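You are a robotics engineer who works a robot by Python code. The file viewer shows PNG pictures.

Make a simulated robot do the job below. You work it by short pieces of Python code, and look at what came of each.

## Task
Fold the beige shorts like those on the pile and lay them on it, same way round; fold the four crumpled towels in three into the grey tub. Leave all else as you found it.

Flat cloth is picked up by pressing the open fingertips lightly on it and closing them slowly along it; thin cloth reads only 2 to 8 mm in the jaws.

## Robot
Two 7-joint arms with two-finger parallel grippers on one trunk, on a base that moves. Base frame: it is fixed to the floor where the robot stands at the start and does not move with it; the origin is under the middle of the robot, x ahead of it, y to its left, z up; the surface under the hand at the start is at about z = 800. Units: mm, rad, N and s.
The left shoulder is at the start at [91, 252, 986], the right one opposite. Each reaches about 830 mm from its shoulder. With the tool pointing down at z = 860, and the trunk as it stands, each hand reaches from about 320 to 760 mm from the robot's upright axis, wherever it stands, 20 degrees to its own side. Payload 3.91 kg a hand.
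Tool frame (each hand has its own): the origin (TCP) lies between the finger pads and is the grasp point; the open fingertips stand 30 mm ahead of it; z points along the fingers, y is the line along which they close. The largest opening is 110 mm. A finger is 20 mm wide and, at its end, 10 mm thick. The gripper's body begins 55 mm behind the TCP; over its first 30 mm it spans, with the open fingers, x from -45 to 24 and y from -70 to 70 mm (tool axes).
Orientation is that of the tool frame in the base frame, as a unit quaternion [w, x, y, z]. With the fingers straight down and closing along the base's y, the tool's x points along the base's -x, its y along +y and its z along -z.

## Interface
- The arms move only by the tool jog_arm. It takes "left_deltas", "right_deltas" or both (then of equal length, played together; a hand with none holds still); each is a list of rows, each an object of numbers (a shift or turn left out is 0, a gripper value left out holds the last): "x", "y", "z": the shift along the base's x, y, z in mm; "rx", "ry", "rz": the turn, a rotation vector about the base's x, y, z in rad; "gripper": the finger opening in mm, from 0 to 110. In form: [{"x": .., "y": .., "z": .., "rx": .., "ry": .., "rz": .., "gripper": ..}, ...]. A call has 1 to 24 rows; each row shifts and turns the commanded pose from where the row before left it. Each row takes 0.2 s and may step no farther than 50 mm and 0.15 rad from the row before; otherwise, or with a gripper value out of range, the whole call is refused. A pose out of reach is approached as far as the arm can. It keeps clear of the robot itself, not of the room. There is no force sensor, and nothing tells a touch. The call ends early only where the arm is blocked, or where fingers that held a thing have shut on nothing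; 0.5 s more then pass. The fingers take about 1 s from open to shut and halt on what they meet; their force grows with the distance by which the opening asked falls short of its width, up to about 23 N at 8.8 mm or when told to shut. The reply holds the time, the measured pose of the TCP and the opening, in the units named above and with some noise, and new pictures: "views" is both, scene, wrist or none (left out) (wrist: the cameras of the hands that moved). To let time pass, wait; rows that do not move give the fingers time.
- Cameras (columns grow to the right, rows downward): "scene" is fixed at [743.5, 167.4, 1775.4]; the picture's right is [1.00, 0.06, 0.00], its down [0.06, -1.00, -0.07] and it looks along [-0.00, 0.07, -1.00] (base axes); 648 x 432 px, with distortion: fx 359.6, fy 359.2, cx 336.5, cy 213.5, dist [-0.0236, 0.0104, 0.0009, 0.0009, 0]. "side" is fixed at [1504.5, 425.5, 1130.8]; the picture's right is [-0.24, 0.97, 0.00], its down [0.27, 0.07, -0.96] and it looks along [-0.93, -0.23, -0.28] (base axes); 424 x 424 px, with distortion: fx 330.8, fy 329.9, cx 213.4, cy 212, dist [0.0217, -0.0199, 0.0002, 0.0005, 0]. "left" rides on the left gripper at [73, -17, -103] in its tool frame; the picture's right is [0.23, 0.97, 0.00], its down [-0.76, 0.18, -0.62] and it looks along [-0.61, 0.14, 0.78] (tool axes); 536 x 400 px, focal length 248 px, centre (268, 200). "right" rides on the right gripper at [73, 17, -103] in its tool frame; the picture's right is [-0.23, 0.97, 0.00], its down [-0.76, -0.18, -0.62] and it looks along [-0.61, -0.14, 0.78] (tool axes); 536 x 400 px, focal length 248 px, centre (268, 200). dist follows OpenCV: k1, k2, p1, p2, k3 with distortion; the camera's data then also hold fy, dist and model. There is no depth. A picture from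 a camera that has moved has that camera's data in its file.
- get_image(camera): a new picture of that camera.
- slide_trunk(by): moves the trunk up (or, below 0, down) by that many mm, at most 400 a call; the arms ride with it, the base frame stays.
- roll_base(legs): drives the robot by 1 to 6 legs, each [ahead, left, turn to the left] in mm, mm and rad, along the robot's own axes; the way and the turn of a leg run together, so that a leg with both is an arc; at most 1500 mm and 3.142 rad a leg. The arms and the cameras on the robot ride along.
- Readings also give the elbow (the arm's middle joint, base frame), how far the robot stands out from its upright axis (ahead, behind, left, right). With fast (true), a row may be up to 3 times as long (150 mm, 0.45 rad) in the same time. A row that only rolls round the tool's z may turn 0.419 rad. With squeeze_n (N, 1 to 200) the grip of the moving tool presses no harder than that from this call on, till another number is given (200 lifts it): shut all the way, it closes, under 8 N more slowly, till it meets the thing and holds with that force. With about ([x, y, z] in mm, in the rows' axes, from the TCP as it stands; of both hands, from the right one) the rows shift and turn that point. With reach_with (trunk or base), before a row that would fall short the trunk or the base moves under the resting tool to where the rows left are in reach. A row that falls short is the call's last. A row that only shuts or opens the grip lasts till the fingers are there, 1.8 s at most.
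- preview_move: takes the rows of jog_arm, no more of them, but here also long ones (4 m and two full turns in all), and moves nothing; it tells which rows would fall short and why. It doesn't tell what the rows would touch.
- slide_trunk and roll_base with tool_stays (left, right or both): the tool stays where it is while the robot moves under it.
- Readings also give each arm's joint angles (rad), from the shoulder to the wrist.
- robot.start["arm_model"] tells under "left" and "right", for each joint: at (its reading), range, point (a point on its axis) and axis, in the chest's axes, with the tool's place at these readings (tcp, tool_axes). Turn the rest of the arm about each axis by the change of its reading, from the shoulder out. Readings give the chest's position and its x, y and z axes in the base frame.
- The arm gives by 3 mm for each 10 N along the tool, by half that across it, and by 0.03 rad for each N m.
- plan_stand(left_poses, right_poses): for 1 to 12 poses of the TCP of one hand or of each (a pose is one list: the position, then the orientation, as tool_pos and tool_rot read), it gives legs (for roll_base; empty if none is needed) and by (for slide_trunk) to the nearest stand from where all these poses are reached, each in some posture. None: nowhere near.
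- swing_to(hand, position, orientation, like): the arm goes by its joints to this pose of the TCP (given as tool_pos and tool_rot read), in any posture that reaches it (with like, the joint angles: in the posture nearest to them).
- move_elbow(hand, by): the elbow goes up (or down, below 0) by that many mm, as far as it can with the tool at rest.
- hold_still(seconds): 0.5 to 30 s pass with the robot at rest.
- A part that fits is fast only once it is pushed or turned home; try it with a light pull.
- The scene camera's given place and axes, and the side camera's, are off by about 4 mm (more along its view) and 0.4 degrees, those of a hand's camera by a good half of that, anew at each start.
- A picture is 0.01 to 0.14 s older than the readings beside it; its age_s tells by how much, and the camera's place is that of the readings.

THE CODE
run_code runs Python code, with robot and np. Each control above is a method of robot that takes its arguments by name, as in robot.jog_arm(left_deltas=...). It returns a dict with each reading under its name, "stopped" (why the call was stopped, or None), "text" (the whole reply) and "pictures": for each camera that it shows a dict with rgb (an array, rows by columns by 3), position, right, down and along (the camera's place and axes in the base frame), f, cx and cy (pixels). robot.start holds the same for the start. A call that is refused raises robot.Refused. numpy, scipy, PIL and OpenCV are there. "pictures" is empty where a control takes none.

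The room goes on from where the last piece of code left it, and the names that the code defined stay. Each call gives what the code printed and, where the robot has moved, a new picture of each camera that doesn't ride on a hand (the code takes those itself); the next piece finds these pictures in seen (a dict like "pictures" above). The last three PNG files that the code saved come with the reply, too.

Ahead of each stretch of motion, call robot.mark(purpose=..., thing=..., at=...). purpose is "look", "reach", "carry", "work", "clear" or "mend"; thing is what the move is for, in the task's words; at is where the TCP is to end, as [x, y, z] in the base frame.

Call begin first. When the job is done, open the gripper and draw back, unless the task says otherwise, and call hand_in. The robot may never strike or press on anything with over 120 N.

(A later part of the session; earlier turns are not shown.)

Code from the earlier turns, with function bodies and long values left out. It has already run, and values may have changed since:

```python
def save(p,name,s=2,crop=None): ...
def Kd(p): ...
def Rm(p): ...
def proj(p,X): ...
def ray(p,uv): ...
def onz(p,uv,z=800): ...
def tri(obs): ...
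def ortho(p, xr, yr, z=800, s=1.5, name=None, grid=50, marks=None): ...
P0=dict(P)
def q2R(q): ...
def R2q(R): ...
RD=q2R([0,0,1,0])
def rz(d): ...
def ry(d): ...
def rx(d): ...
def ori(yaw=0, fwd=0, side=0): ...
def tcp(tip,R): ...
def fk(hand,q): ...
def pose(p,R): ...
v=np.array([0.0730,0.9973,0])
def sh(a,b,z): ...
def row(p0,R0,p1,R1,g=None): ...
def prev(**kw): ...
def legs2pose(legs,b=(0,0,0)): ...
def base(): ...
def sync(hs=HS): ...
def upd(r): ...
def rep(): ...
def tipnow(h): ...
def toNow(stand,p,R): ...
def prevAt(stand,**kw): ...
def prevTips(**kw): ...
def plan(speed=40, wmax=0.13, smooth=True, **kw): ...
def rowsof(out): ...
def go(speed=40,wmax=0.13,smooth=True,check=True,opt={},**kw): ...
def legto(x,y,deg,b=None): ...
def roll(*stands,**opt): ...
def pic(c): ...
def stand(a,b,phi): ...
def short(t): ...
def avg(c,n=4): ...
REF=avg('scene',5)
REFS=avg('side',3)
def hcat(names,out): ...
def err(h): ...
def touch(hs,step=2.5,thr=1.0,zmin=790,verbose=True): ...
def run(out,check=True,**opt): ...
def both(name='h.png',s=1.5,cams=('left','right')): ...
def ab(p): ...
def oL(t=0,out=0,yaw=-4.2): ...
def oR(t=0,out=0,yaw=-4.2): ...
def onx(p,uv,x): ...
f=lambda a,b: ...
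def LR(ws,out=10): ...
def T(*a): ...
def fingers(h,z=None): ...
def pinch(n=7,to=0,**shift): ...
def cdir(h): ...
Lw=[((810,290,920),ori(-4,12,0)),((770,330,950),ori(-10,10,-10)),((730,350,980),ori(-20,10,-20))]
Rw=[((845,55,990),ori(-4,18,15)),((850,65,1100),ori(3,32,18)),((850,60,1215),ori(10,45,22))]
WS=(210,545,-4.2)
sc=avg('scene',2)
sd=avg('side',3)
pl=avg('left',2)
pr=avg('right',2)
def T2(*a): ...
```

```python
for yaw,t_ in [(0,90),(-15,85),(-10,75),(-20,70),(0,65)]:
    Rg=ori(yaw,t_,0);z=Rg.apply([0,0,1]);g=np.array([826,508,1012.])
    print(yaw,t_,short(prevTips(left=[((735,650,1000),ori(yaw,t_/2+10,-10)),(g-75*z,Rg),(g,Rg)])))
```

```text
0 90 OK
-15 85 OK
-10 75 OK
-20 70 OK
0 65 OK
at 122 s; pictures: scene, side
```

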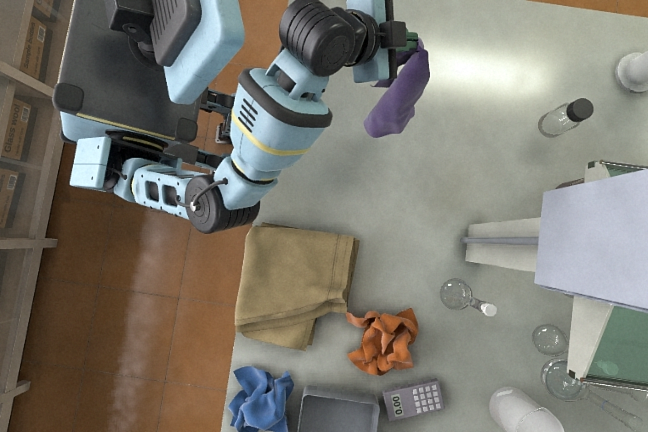

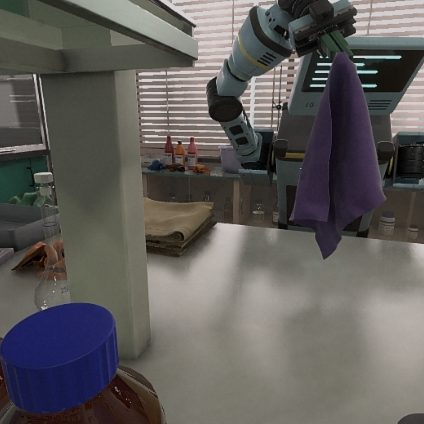

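```python
Rg=ori(-5,85,0);z=Rg.apply([0,0,1]);g=np.array([826,510,1010.])
robot.mark(purpose='reach',thing='purple towel: hanging corner',at=[float(x) for x in tcp(g,Rg)])
go(speed=40,wmax=0.145,left=[((735,650,1000),ori(-10,50,-10)),(g-75*z,Rg,40)]);rep()
pl2=avg('left',3);sc2=avg('scene',2)
save(pl2,'a.png',3,(60,0,476,260));save(sc2,'b.png',6,(320,30,450,150))
print(proj(pl2,[803,508,998]))
```

```text
left tip [ 751.8  516.7 1016.6] err [0.2 0.1 0.1] [0.002 0.002 0.002] gap 39.6 q [ 2.66  0.25 -1.76  2.24 -2.65  1.84 -1.21] elb [621.9, 818.0, 1124.1]
right tip [ 853.6  497.8 1215.2] err [ 0.1  0.2 -0.1] [0. 0. 0.] gap 2.0 q [ 2.78  0.21 -1.25  1.07 -1.56  1.39 -2.24] elb [552.0, 223.0, 1173.2]
base [209.6, 540.4, -0.076] chest [284.3, 536.0, 998.4] t 124.9 stopped None
[[267.29118278 106.67629257]]
at 125 s; pictures: scene, side, a.png, b.png
```

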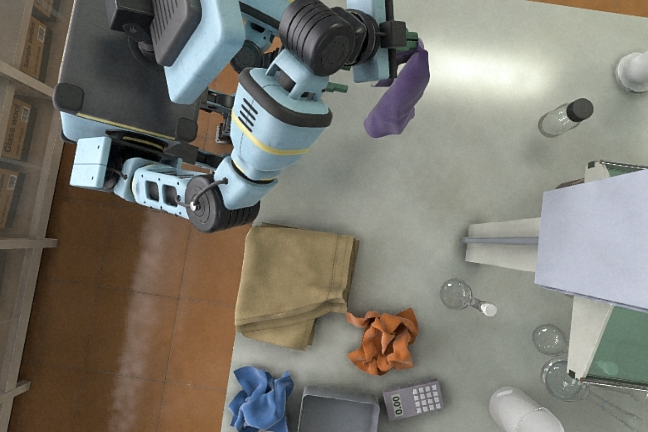

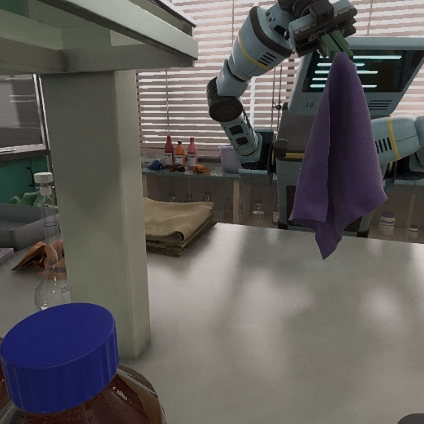

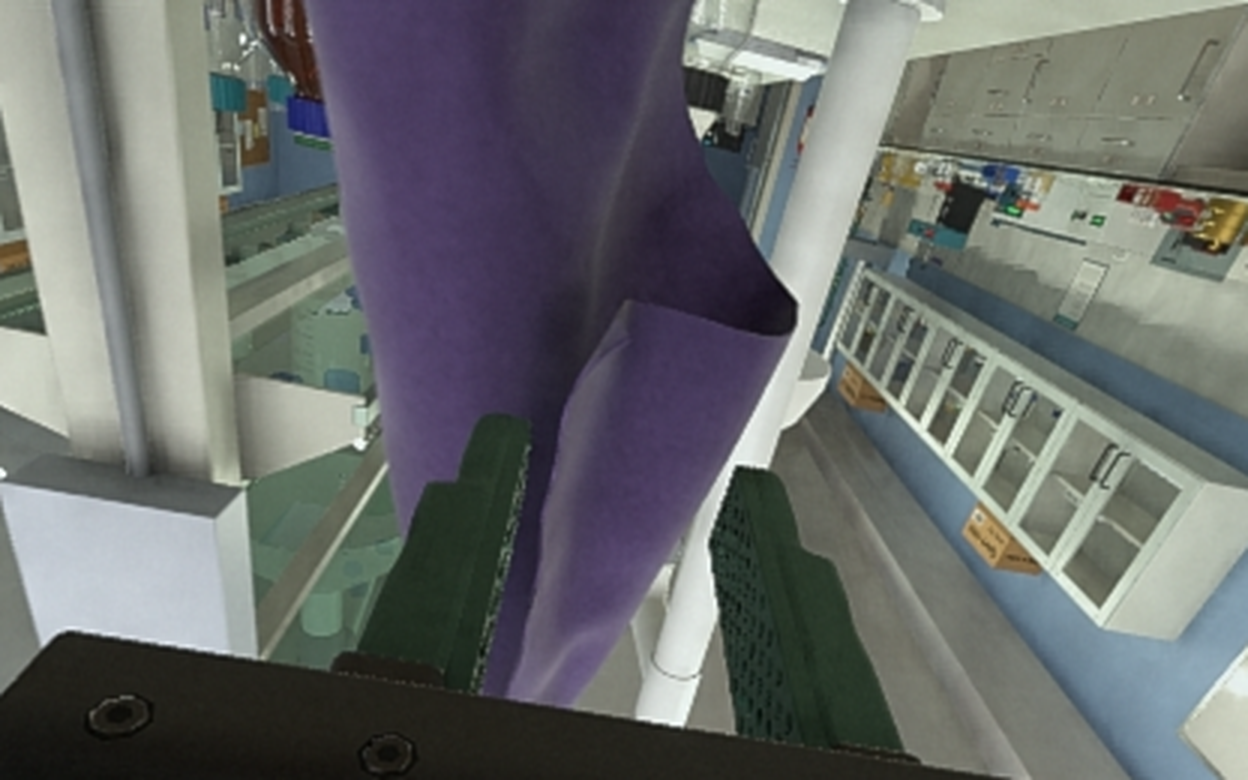

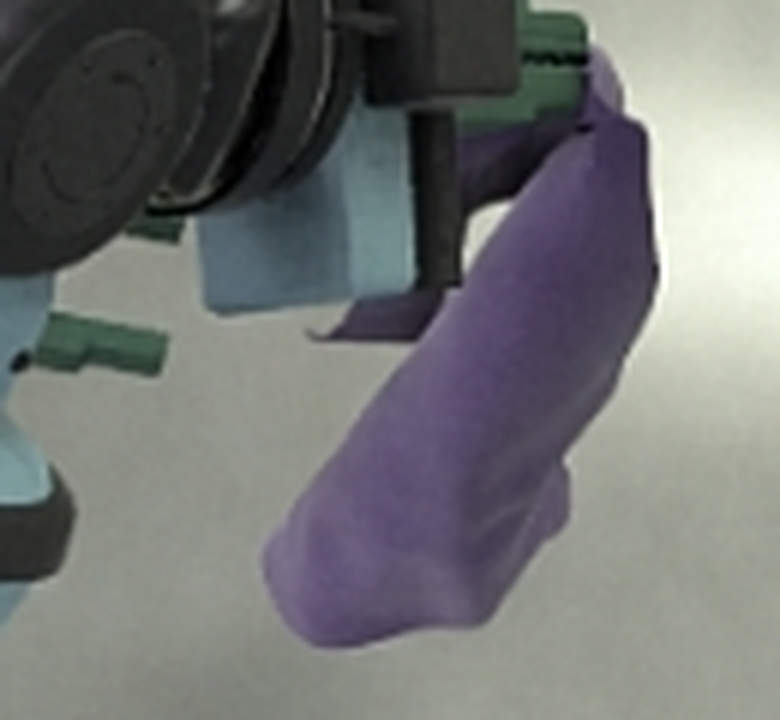

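```python
print('B',T2((pl2,(625,300),3,(60,0)),(pl,(297,450),7,(0,130))))
print('B',T2((pl2,(625,300),3,(60,0)),(pl,(297,450),7,(0,130)),(sc2,(308,331),6,(320,30))))
print('flute',T2((pl2,(797,320),3,(60,0)),(sd,(615,640),4,(230,40))))
# bottom edge: a point along it, as seen in pl (edge direction) and pl2
def edgept(pa,uva,pb,uvb1,uvb2):
    r=ray(pa,uva)[0];n=np.cross(*ray(pb,[uvb1,uvb2]));t_=((pb['position']-pa['position'])@n)/(r@n);return np.round(pa['position']+t_*r,1)
for q in [(660,307),(700,318),(740,330)]:
    print(edgept(pl2,[60+q[0]/3,q[1]/3],pl,[297/7,130+450/7],[475/7,130+645/7]))
for q in [(590,360),(565,405),(545,520)]:
    print(edgept(pl2,[60+q[0]/3,q[1]/3],pl,[200/7,130+510/7],[0,130+680/7]))
```

```text
B (array([809.5, 506.9, 996.4]), [(-1.4, 2.3), (2.1, -0.6)])
B (array([803.3, 510.1, 996.7]), [(2.2, 5.5), (-0.2, -4.1), (1.8, 0.9)])
flute (array([ 917.7,  571.3, 1002.2]), [(0.8, -4.4), (0.7, -2.8)])
[ 849.   517.5 1001.7]
[ 870.4  531.8 1006. ]
[ 894.4  548.8 1011.2]
[ 810.7  501.9 1011.6]
[ 815.4  497.4 1026.7]
[ 821.5  497.5 1066.7]
at 125 s; pictures: none, as the robot has not moved
```

```python
Rg=ori(5,85,0);z=Rg.apply([0,0,1]);g=np.array([837,509,1012.])
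go(speed=[20,15],left=[(g-40*z,Rg,36),(g,Rg,32)])
pinch(n=3,left=[0,0,0.5]);rep()
pl3=avg('left',2);save(pl3,'a.png',3,(60,0,476,260))
```

```text
left tip [ 837.2  509.6 1011.7] err [ 0.2  0.6 -0.9] [ 0.002 -0.002 -0.001] gap 2.0 q [ 2.65  0.15 -1.87  1.89 -2.62  1.73 -1.22] elb [625.0, 785.0, 1121.9]
right tip [ 853.7  497.8 1215.1] err [ 0.2  0.2 -0.2] [ 0.001  0.002 -0.001] gap 2.0 q [ 2.78  0.21 -1.25  1.07 -1.56  1.39 -2.24] elb [552.0, 223.0, 1173.2]
base [209.7, 540.4, -0.076] chest [284.3, 536.0, 998.7] t 129.3 stopped None
at 129 s; pictures: scene, side, a.png
```

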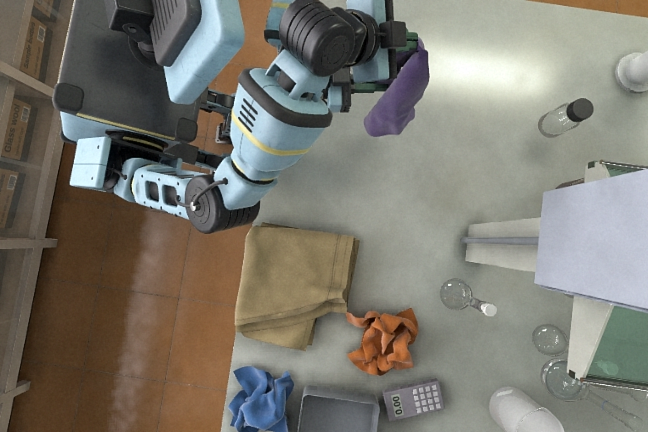

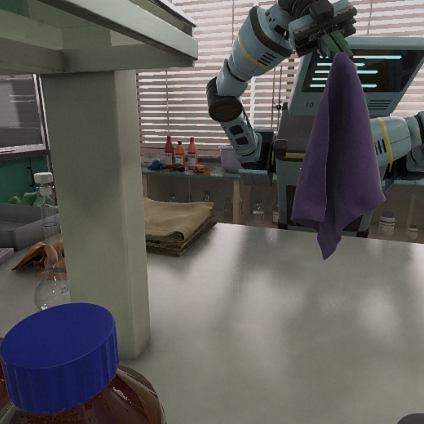

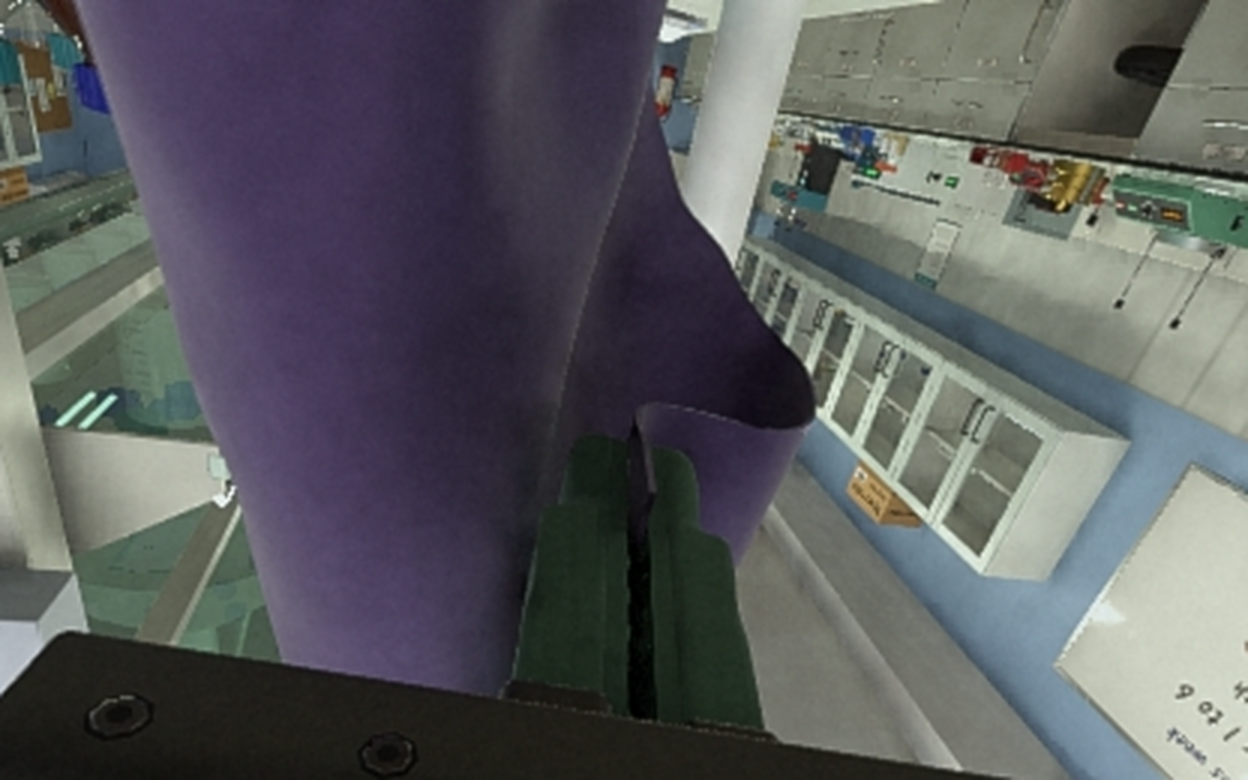

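```python
def o2(t=0,yaw=0,side=0,head=-4.2): return rz(head)*ry(-t)*rx(side)*rz(yaw)*RD
robot.mark(purpose='work',thing='purple towel: stretch the top edge',at=[850,600,1160])
c=np.array([858,495,1125.]);Lw=[];Rw=[]
for ang,tl,yl,tr,sr in [(28,68,-12,42,20),(58,50,-28,36,16),(90,30,-45,30,10)]:
    d=np.cos(np.radians(ang))*np.array([0,0,-1.])+np.sin(np.radians(ang))*v
    cc=c+np.array([0,0,-10*(1-ang/90)])
    Lw.append((cc+102*d,o2(tl,yl,-5*ang/90)));Rw.append((cc-102*d,o2(tr,0,sr)))
print(prevTips(left=Lw,right=Rw))
go(speed=28,left=Lw,right=Rw);rep()
sd=avg('side',3);sc=avg('scene',2);save(sd,'b.png',4,(230,60,424,330));ps=both('h1.png')
```

```text
left hand would fall short: row 3 (row 3: joint 7 at its end (1 is at the shoulder); short by 9.0 mm and 0.052 rad; another posture of the arm reaches the last pose; with reach_with the robot looks for a place from which the rows are in reach)
Traceback (most recent call last):
  File "code58", line 10, in <module>
    go(speed=28,left=Lw,right=Rw);rep()
    ~~^^^^^^^^^^^^^^^^^^^^^^^^^^^
  File "code7", line 79, in go
    return run(plan(speed,wmax,smooth,**kw),check,**opt)
  File "code14", line 10, in run
    if 'every row is in reach' not in t: raise RuntimeError('PREVIEW rows %d-%d of %d: '%(a,b,N)+t)
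                                         ^^^^^^^^^^^^^^^^^^^^^^^^^^^^^^^^^^^^^^^^^^^^^^^^^^^^^^^^^^
RuntimeError: PREVIEW rows 0-10 of 10: left hand would fall short: row 10 (row 10: joint 7 at its end (1 is at the shoulder); short by 8.0 mm and 0.052 rad; another posture of the arm reaches the last pose; with reach_with the robot looks for a place from which the rows are in reach)
at 130 s; pictures: scene, side
```

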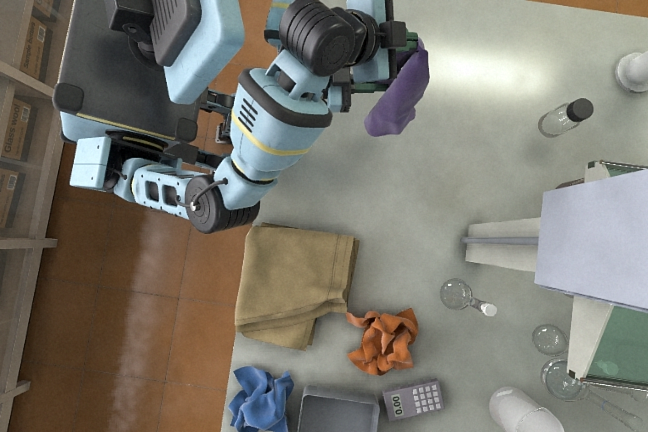

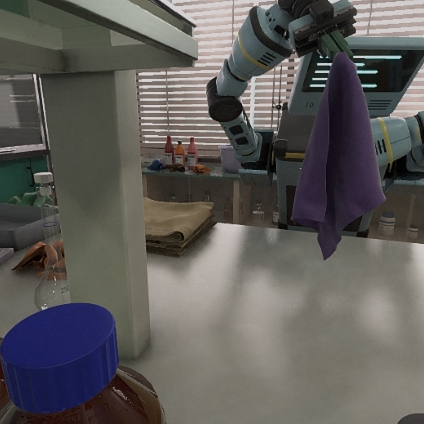

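```python
Lw=[];Rw=[]
for ang,tl,yl,tr,sr in [(28,68,-8,42,20),(58,50,-18,36,16),(90,32,-28,30,10)]:
    d=np.cos(np.radians(ang))*np.array([0,0,-1.])+np.sin(np.radians(ang))*v
    cc=c+np.array([0,0,-10*(1-ang/90)])
    Lw.append((cc+102*d,o2(tl,yl,-5*ang/90)));Rw.append((cc-102*d,o2(tr,0,sr)))
go(speed=28,left=Lw,right=Rw);rep()
sd=avg('side',3);sc=avg('scene',2);save(sd,'b.png',4,(230,60,424,330));ps=both('h1.png')
```

```text
left tip [ 865.4  596.8 1125. ] err [-0.   0.2 -0. ] [-0.003  0.001 -0.001] gap 2.0 q [ 2.75  0.34 -1.42  1.19 -1.58  1.64 -2.77] elb [599.0, 847.0, 1159.2]
right tip [ 850.8  394.1 1124.2] err [ 0.3  0.8 -0.8] [-0.002  0.001  0.003] gap 2.0 q [ 2.72  0.34 -1.36  1.16 -1.54  1.63 -2.32] elb [553.1, 179.1, 1150.9]
base [209.7, 540.4, -0.076] chest [284.3, 536.0, 999.2] t 133.0 stopped None
at 134 s; pictures: scene, side, b.png, h1.png
```

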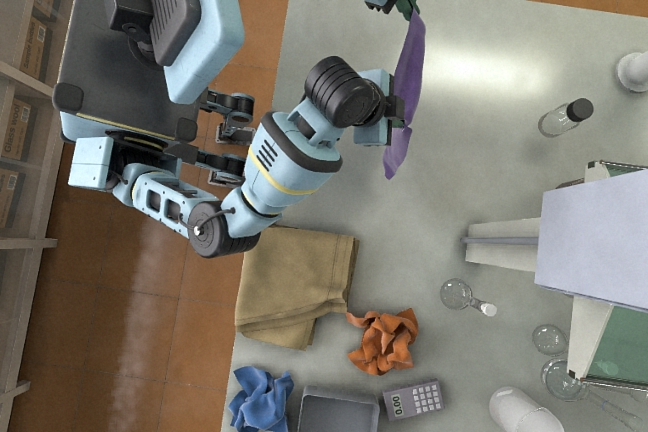

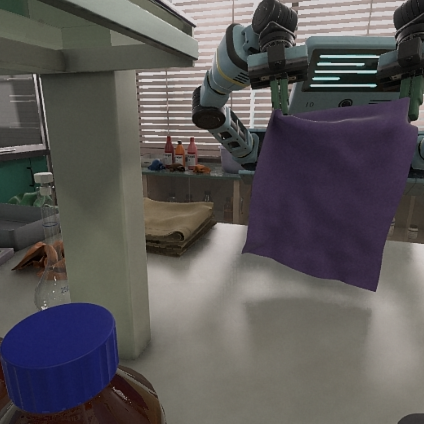

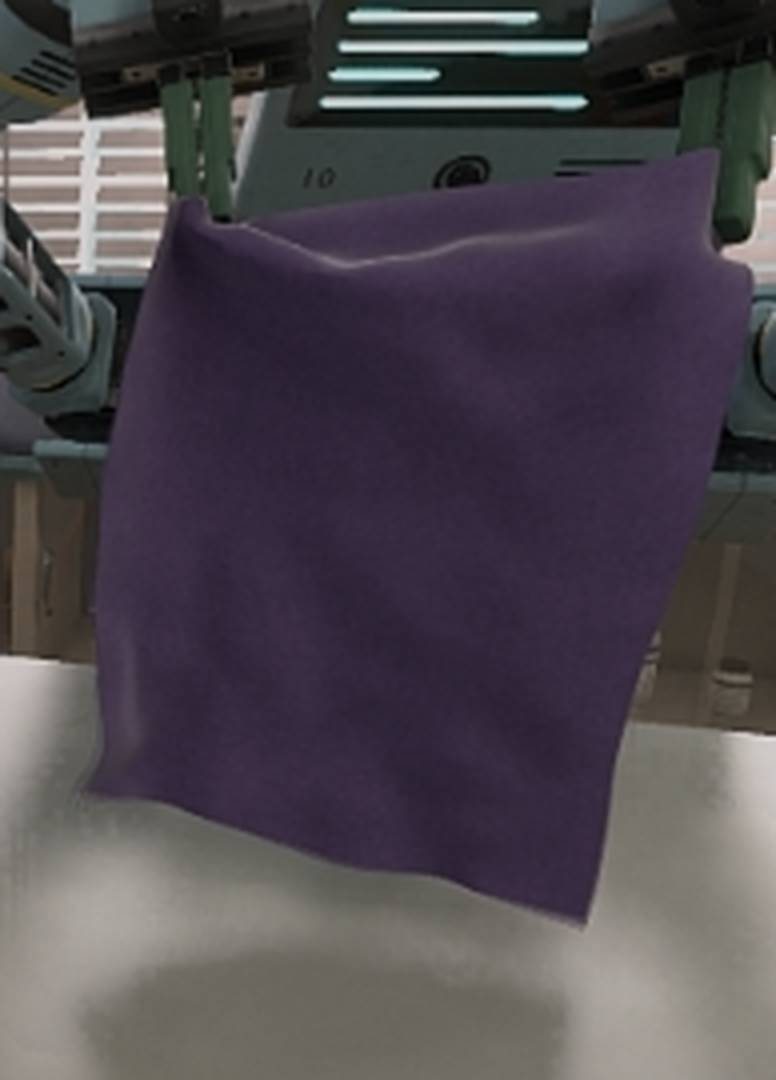

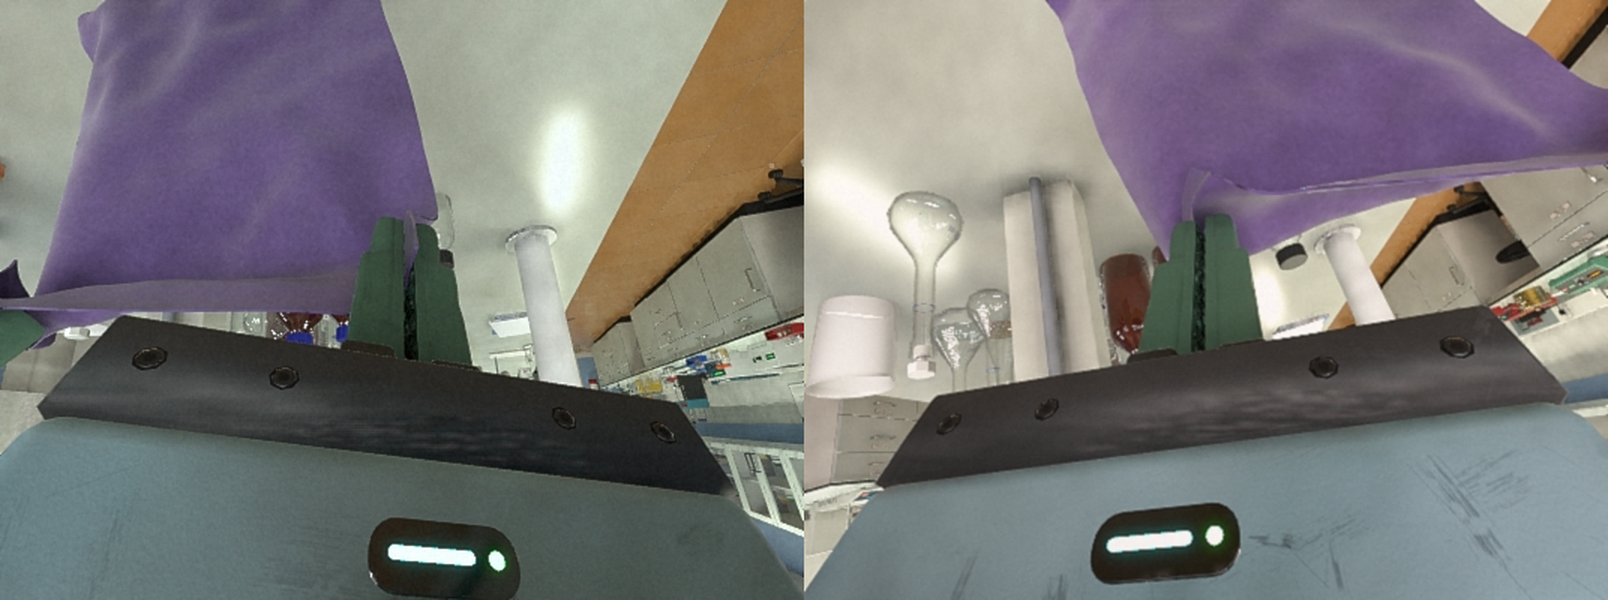

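```python
sd=avg('side',2);sc=avg('scene',2)
save(sd,'b.png',4,(230,60,424,330));save(sc,'a.png',5,(340,0,460,200))
```

```text
at 136 s; pictures: b.png, a.png
```

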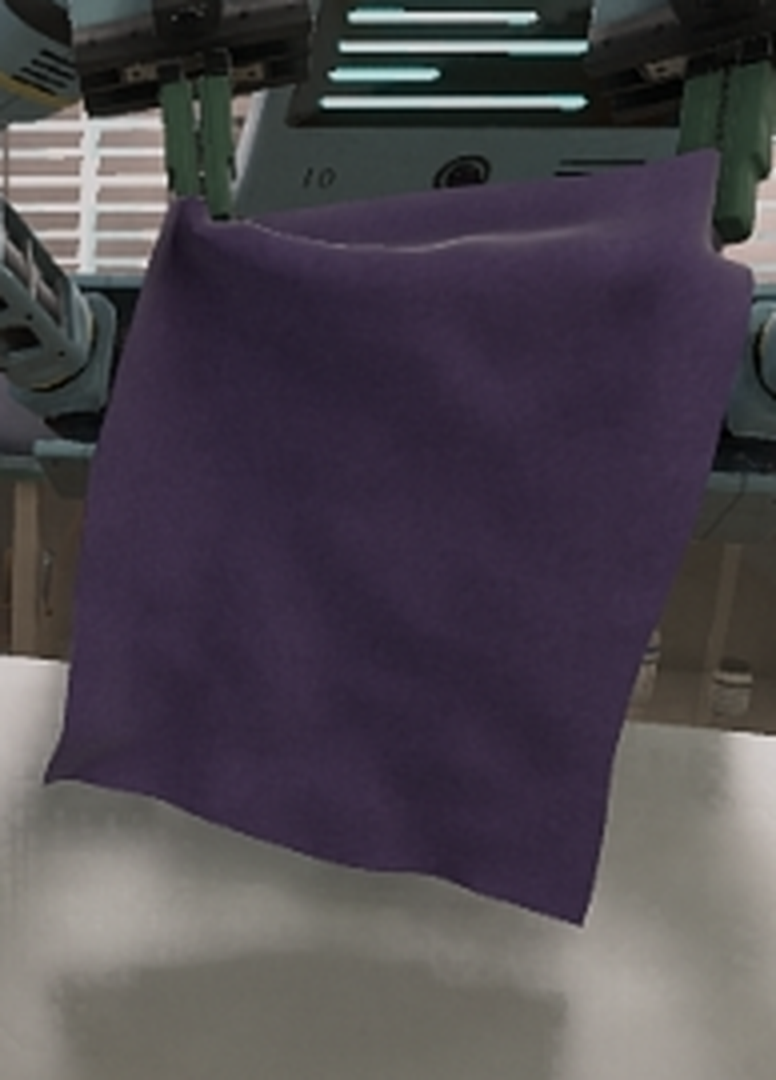

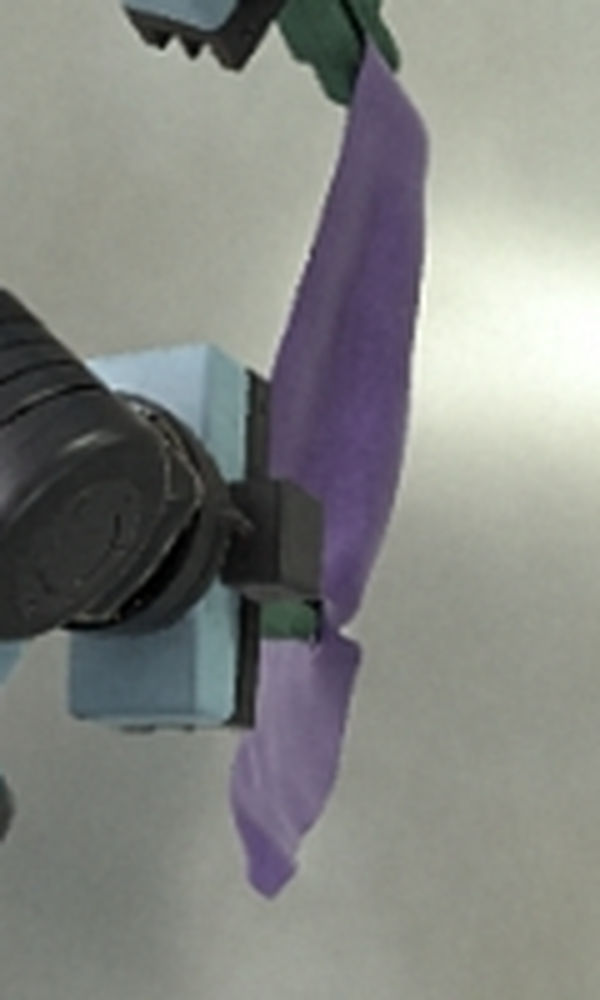

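```python
print(T2((sd,(45,782),4,(230,60)),(sc,(270,898),5,(340,0))))
print(onx(sd,[(230+584/4,60+926/4),(230+715/4,60+150/4)],872))
Rr=P0['right']
print('tub far end rim',onz(Rr,np.array([[0,595],[100,660],[60,530]])/2,862),onz(Rr,np.array([[40,535]])/2,800))
print(onz(REF,[[302,397],[306,392],[377,400],[379,405],[378,430],[299,430]],862))
save(REF,'a.png',8,(280,370,400,432));save(REFS,'b.png',10,(0,180,70,280))
```

```text
(array([881.6, 328.3, 856.3]), [(-0.9, 0.1), (-0.1, -0.7)])
[[ 872.  592.  805.]
 [ 872.  597. 1160.]]
tub far end rim [[ 660.05379637 -520.14004768  862.        ]
 [ 763.081198   -529.22366251  862.        ]
 [ 607.62937321 -416.81755678  862.        ]] [[ 667.40204446 -551.87000864  800.        ]]
[[ 683.35977997 -230.55287161  862.        ]
 [ 692.41920197 -217.83390662  862.        ]
 [ 868.79829462 -225.76221472  862.        ]
 [ 874.41972715 -237.49084291  862.        ]
 [ 875.39478418 -297.61167815  862.        ]
 [ 681.3712765  -310.25874307  862.        ]]
at 136 s; pictures: a.png, b.png
```

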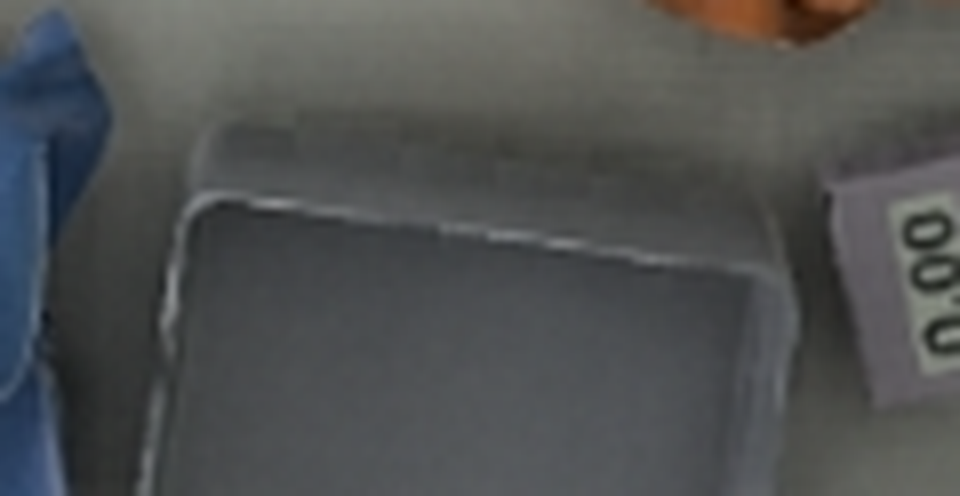

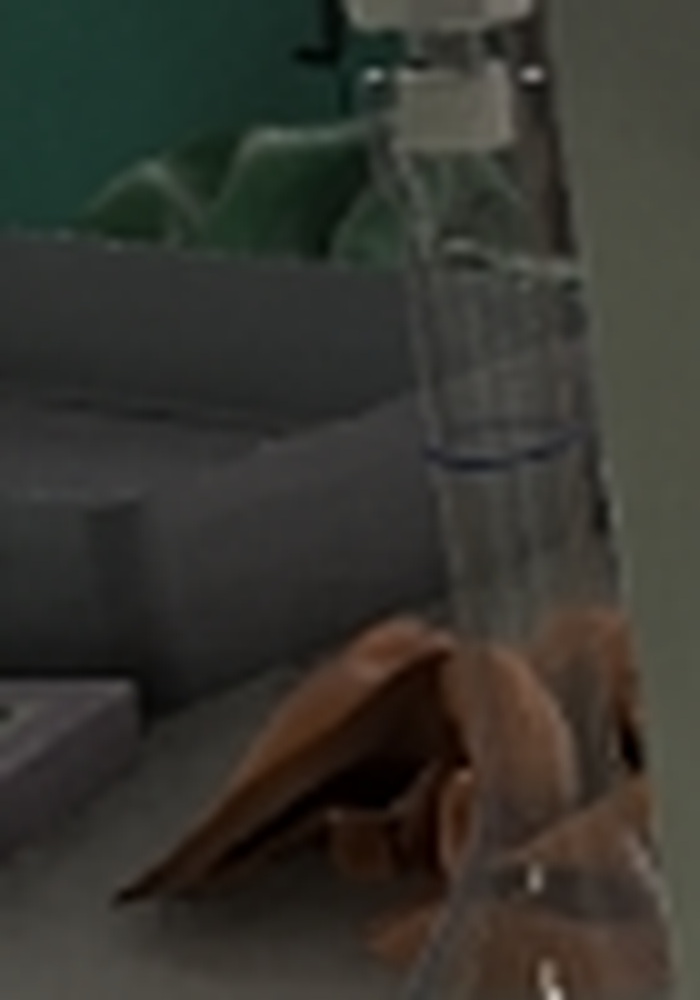

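```python
robot.mark(purpose='work',thing='purple towel: lay flat',at=[600,610,850])
def pair(c,w,skew=0,dz=0): 
    c=np.array(c,float);return c+w/2*v+[skew/2,0,dz/2],c-w/2*v-[skew/2,0,dz/2]
Lw=[];Rw=[]
for cx,cz,t_,dz,sk in [(885,1112,36,16,0),(860,1085,34,16,0),(740,975,26,8,-8),(640,880,16,2,-14),(596,822,8,0,-16)]:
    a,b=pair((cx,495+(858-cx)*0.073,cz),204,sk,dz)
    Lw.append((a,o2(t_,-28,-5)));Rw.append((b,o2(t_,0,8)))
print(prevTips(left=Lw,right=Rw))
go(speed=24,left=Lw,right=Rw);rep()
sd=avg('side',2);sc=avg('scene',3);ps=both('h1.png')
ortho(sc,(540,980),(300,720),801,2.4,'o.png');save(sd,'b.png',4,(230,180,424,360))
```

```text
every row is in reach
left tip [595.3 616.3 822.2] err [-0.2  0.4  0.2] [0.    0.    0.003] gap 2.0 q [ 2.4   0.65 -1.56  2.39 -1.52  1.49 -1.89] elb [609.8, 943.0, 1039.9]
right tip [596.3 412.9 821.8] err [-0.2  0.7 -0.2] [-0.004  0.003 -0.003] gap 2.0 q [ 2.36  0.68 -1.53  2.34 -1.55  1.46 -1.48] elb [541.0, 78.1, 1027.9]
base [209.7, 540.4, -0.076] chest [284.5, 535.8, 997.5] t 140.0 stopped None
at 140 s; pictures: scene, side, h1.png, o.png, b.png
```

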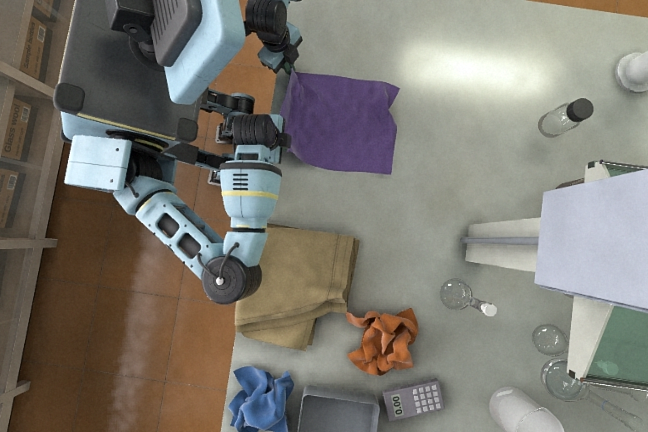

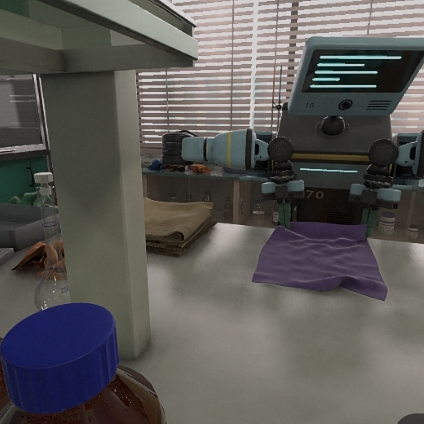

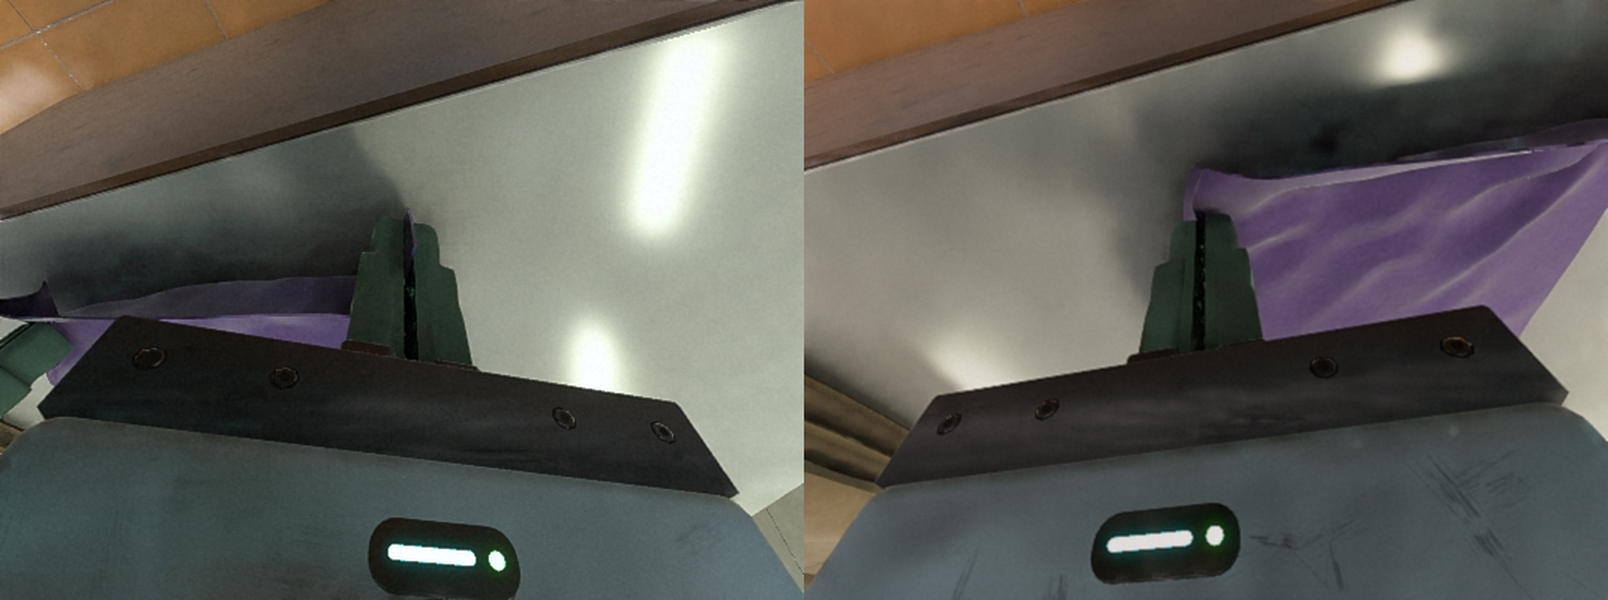

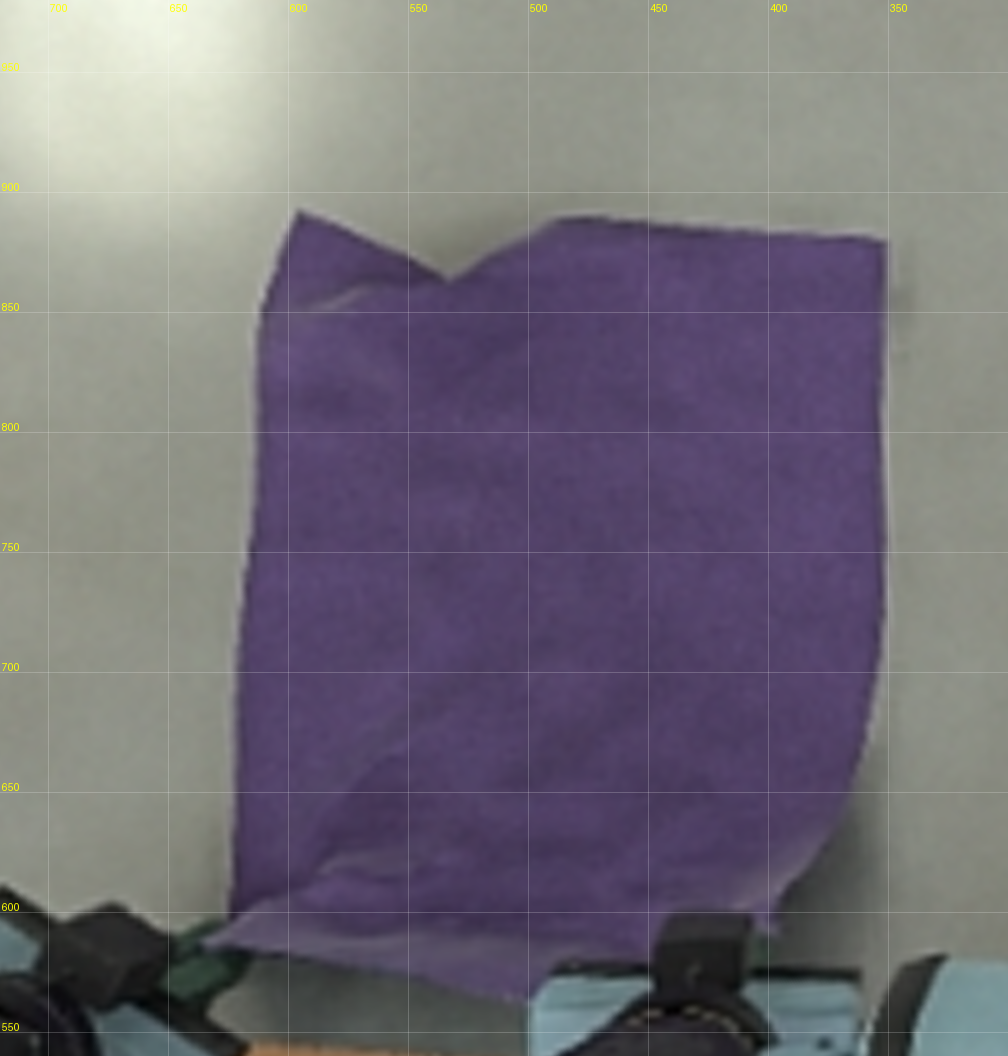

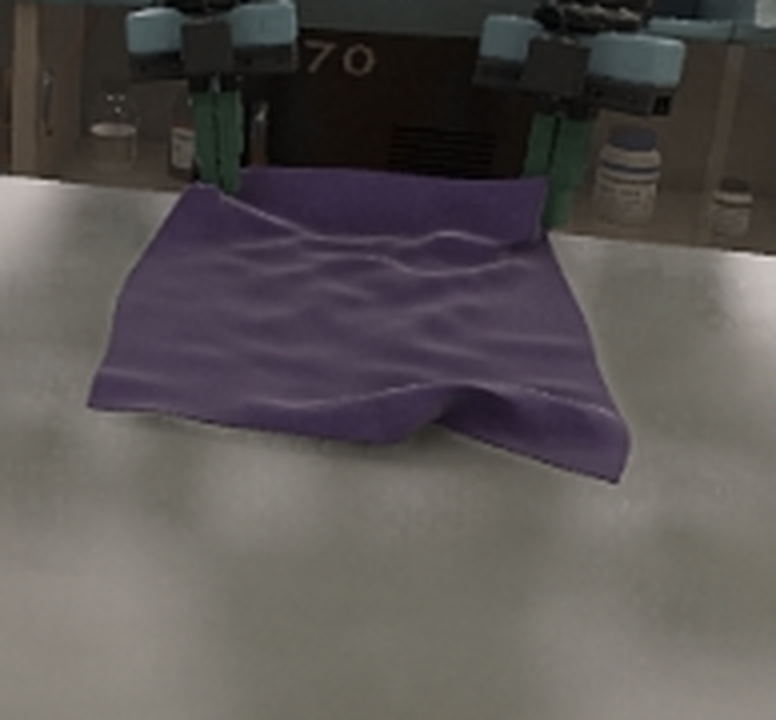

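```python
robot.mark(purpose='work',thing='purple towel: fold the near third',at=[770,606,845])
Lw=[((635,614,878),o2(4,-28,-5)),((680,611,895),o2(-6,-28,-5)),((735,607,872),o2(-18,-28,-5)),((764,605,824),o2(-28,-28,-5))]
Rw=[((618,410,865),o2(4,0,8)),((655,406,882),o2(-8,0,8)),((702,402,864),o2(-22,0,8)),((730,399,824),o2(-35,0,8))]
print(prevTips(left=Lw,right=Rw))
go(speed=18,left=Lw,right=Rw);rep()
sd=avg('side',2);sc=avg('scene',3);ps=both('h1.png')
ortho(sc,(540,980),(300,720),801,2.4,'o.png');save(sd,'b.png',4,(230,180,424,360))
```

```text
every row is in reach
left tip [762.9 603.2 825.3] err [-1.  -1.6  1.2] [-0.011  0.005 -0.003] gap 2.0 q [ 2.26  0.31 -1.55  1.12 -1.1   1.88 -2.73] elb [649.9, 834.1, 1002.2]
right tip [730.1 402.1 825.4] err [0.  3.  1.5] [ 0.002 -0.003 -0.003] gap 2.4 q [ 2.26  0.32 -1.61  1.11 -0.96  1.88 -2.22] elb [600.1, 182.9, 1001.0]
base [209.7, 540.4, -0.076] chest [284.5, 535.9, 997.5] t 143.3 stopped None
at 144 s; pictures: scene, side, h1.png, o.png, b.png
```

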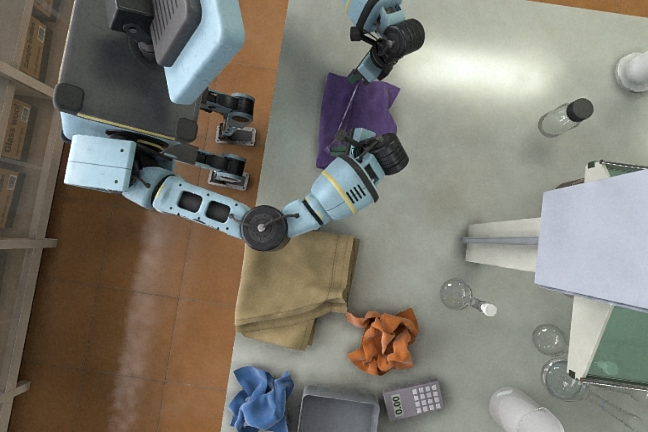

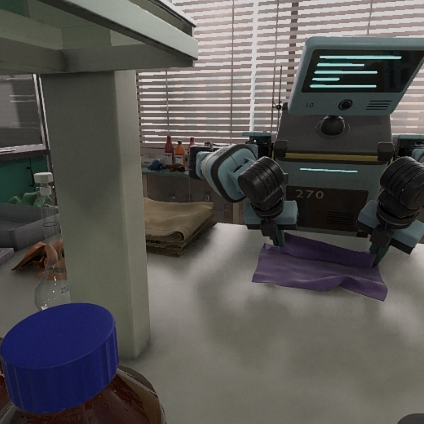

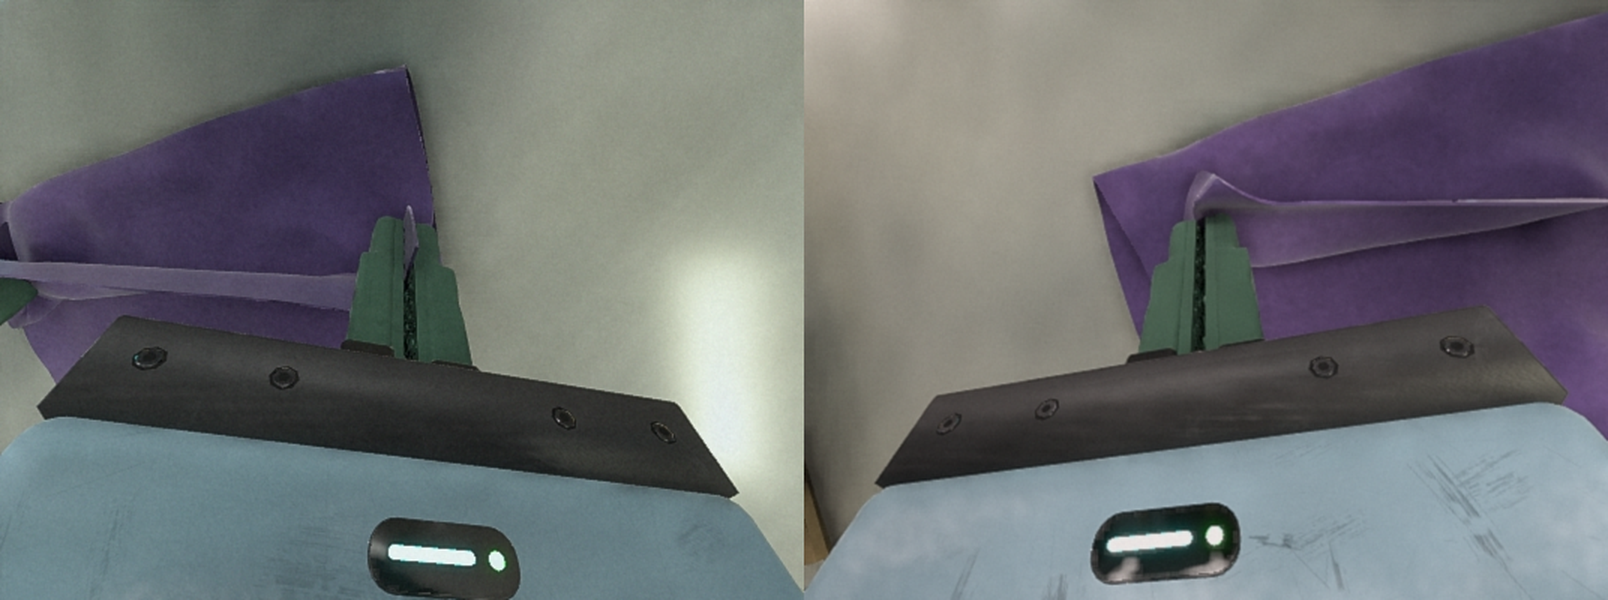

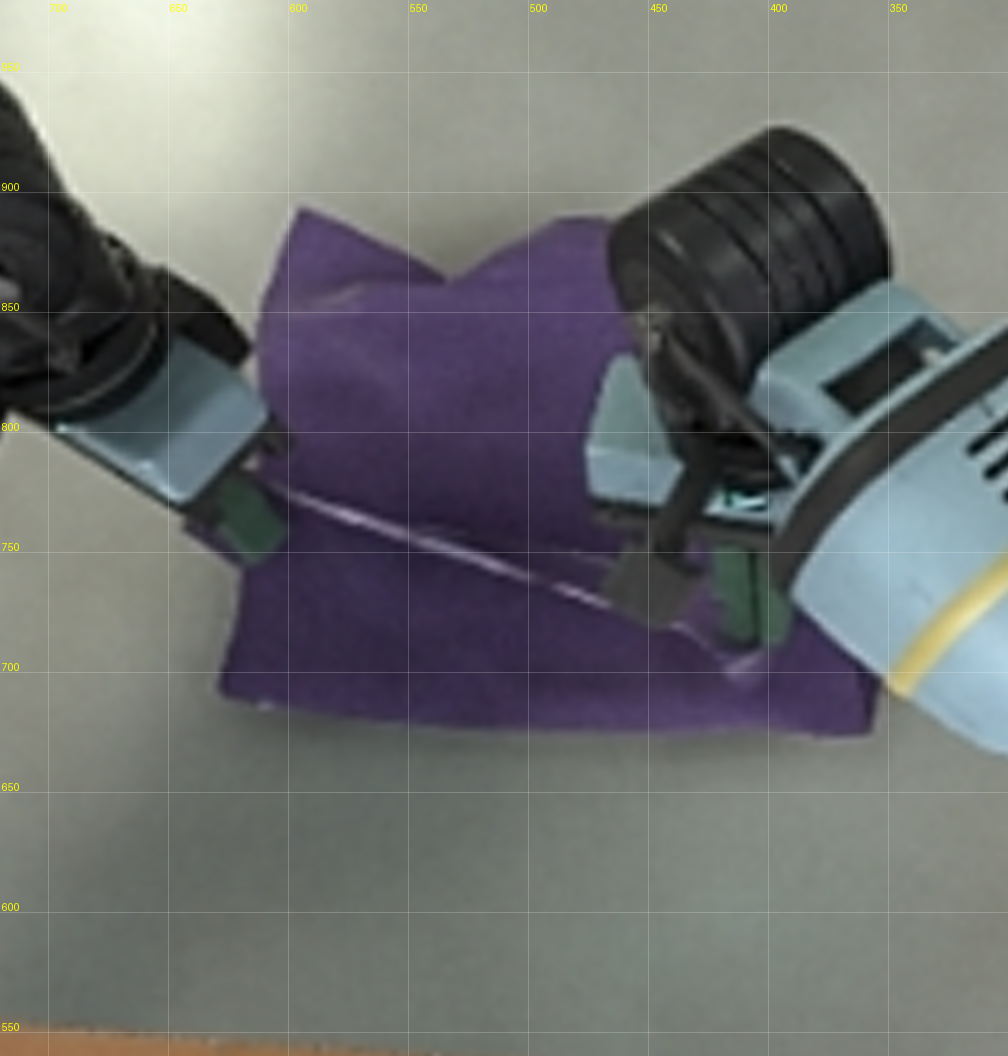

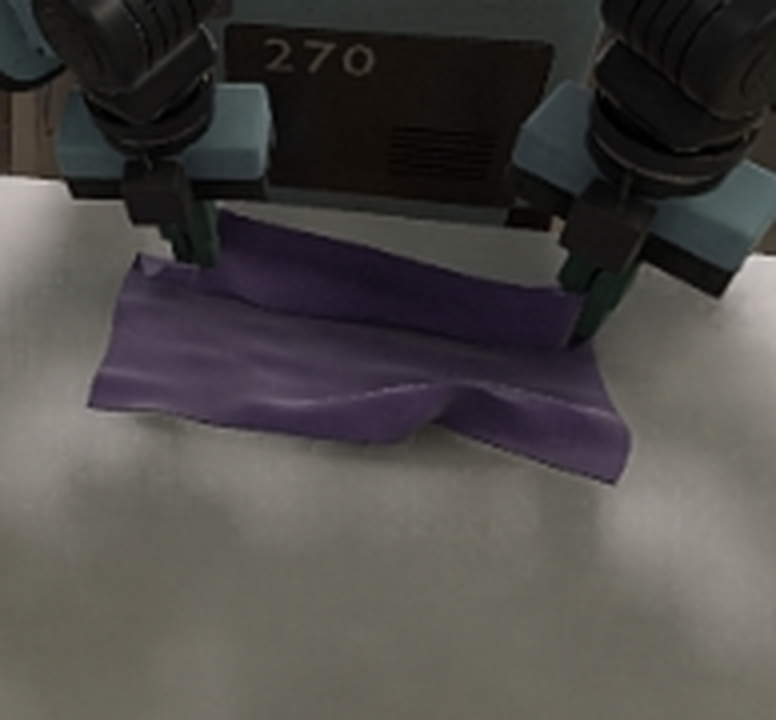

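```python
go(speed=10,left=[((757,604,815),o2(-32,-28,-5))],right=[((727,402,815),o2(-42,0,8))])
robot.mark(purpose='clear',thing='purple towel',at=[850,620,920])
Lw=[((762,606,820),None,30),((800,620,860),o2(-20,-20,-5),40),((850,625,890),o2(5,0,0),40)]
Rw=[((732,398,820),None,30),((780,380,860),o2(-25,0,6),40),((845,345,890),o2(5,0,0),40)]
go(speed=[3,22,35],left=Lw,right=Rw);rep()
sd=avg('side',2);sc=avg('scene',3);ps=both('h1.png')
ortho(sc,(540,980),(300,720),801,2.4,'o.png');save(sd,'b.png',4,(230,180,424,360))
```

```text
left tip [851.  625.1 890.2] err [1.  0.2 0.2] [-0.005  0.001  0.003] gap 41.2 q [ 2.48  0.39 -1.64  1.27 -1.4   1.62 -2.25] elb [634.2, 860.9, 1070.0]
right tip [845.5 345.6 889.9] err [ 0.5  0.5 -0.1] [ 0.003  0.001 -0.003] gap 40.0 q [ 2.53  0.38 -1.75  1.2  -1.33  1.57 -2.34] elb [579.1, 164.8, 1082.0]
base [209.7, 540.4, -0.076] chest [284.7, 535.9, 997.5] t 146.9 stopped None
at 147 s; pictures: scene, side, h1.png, o.png, b.png
```

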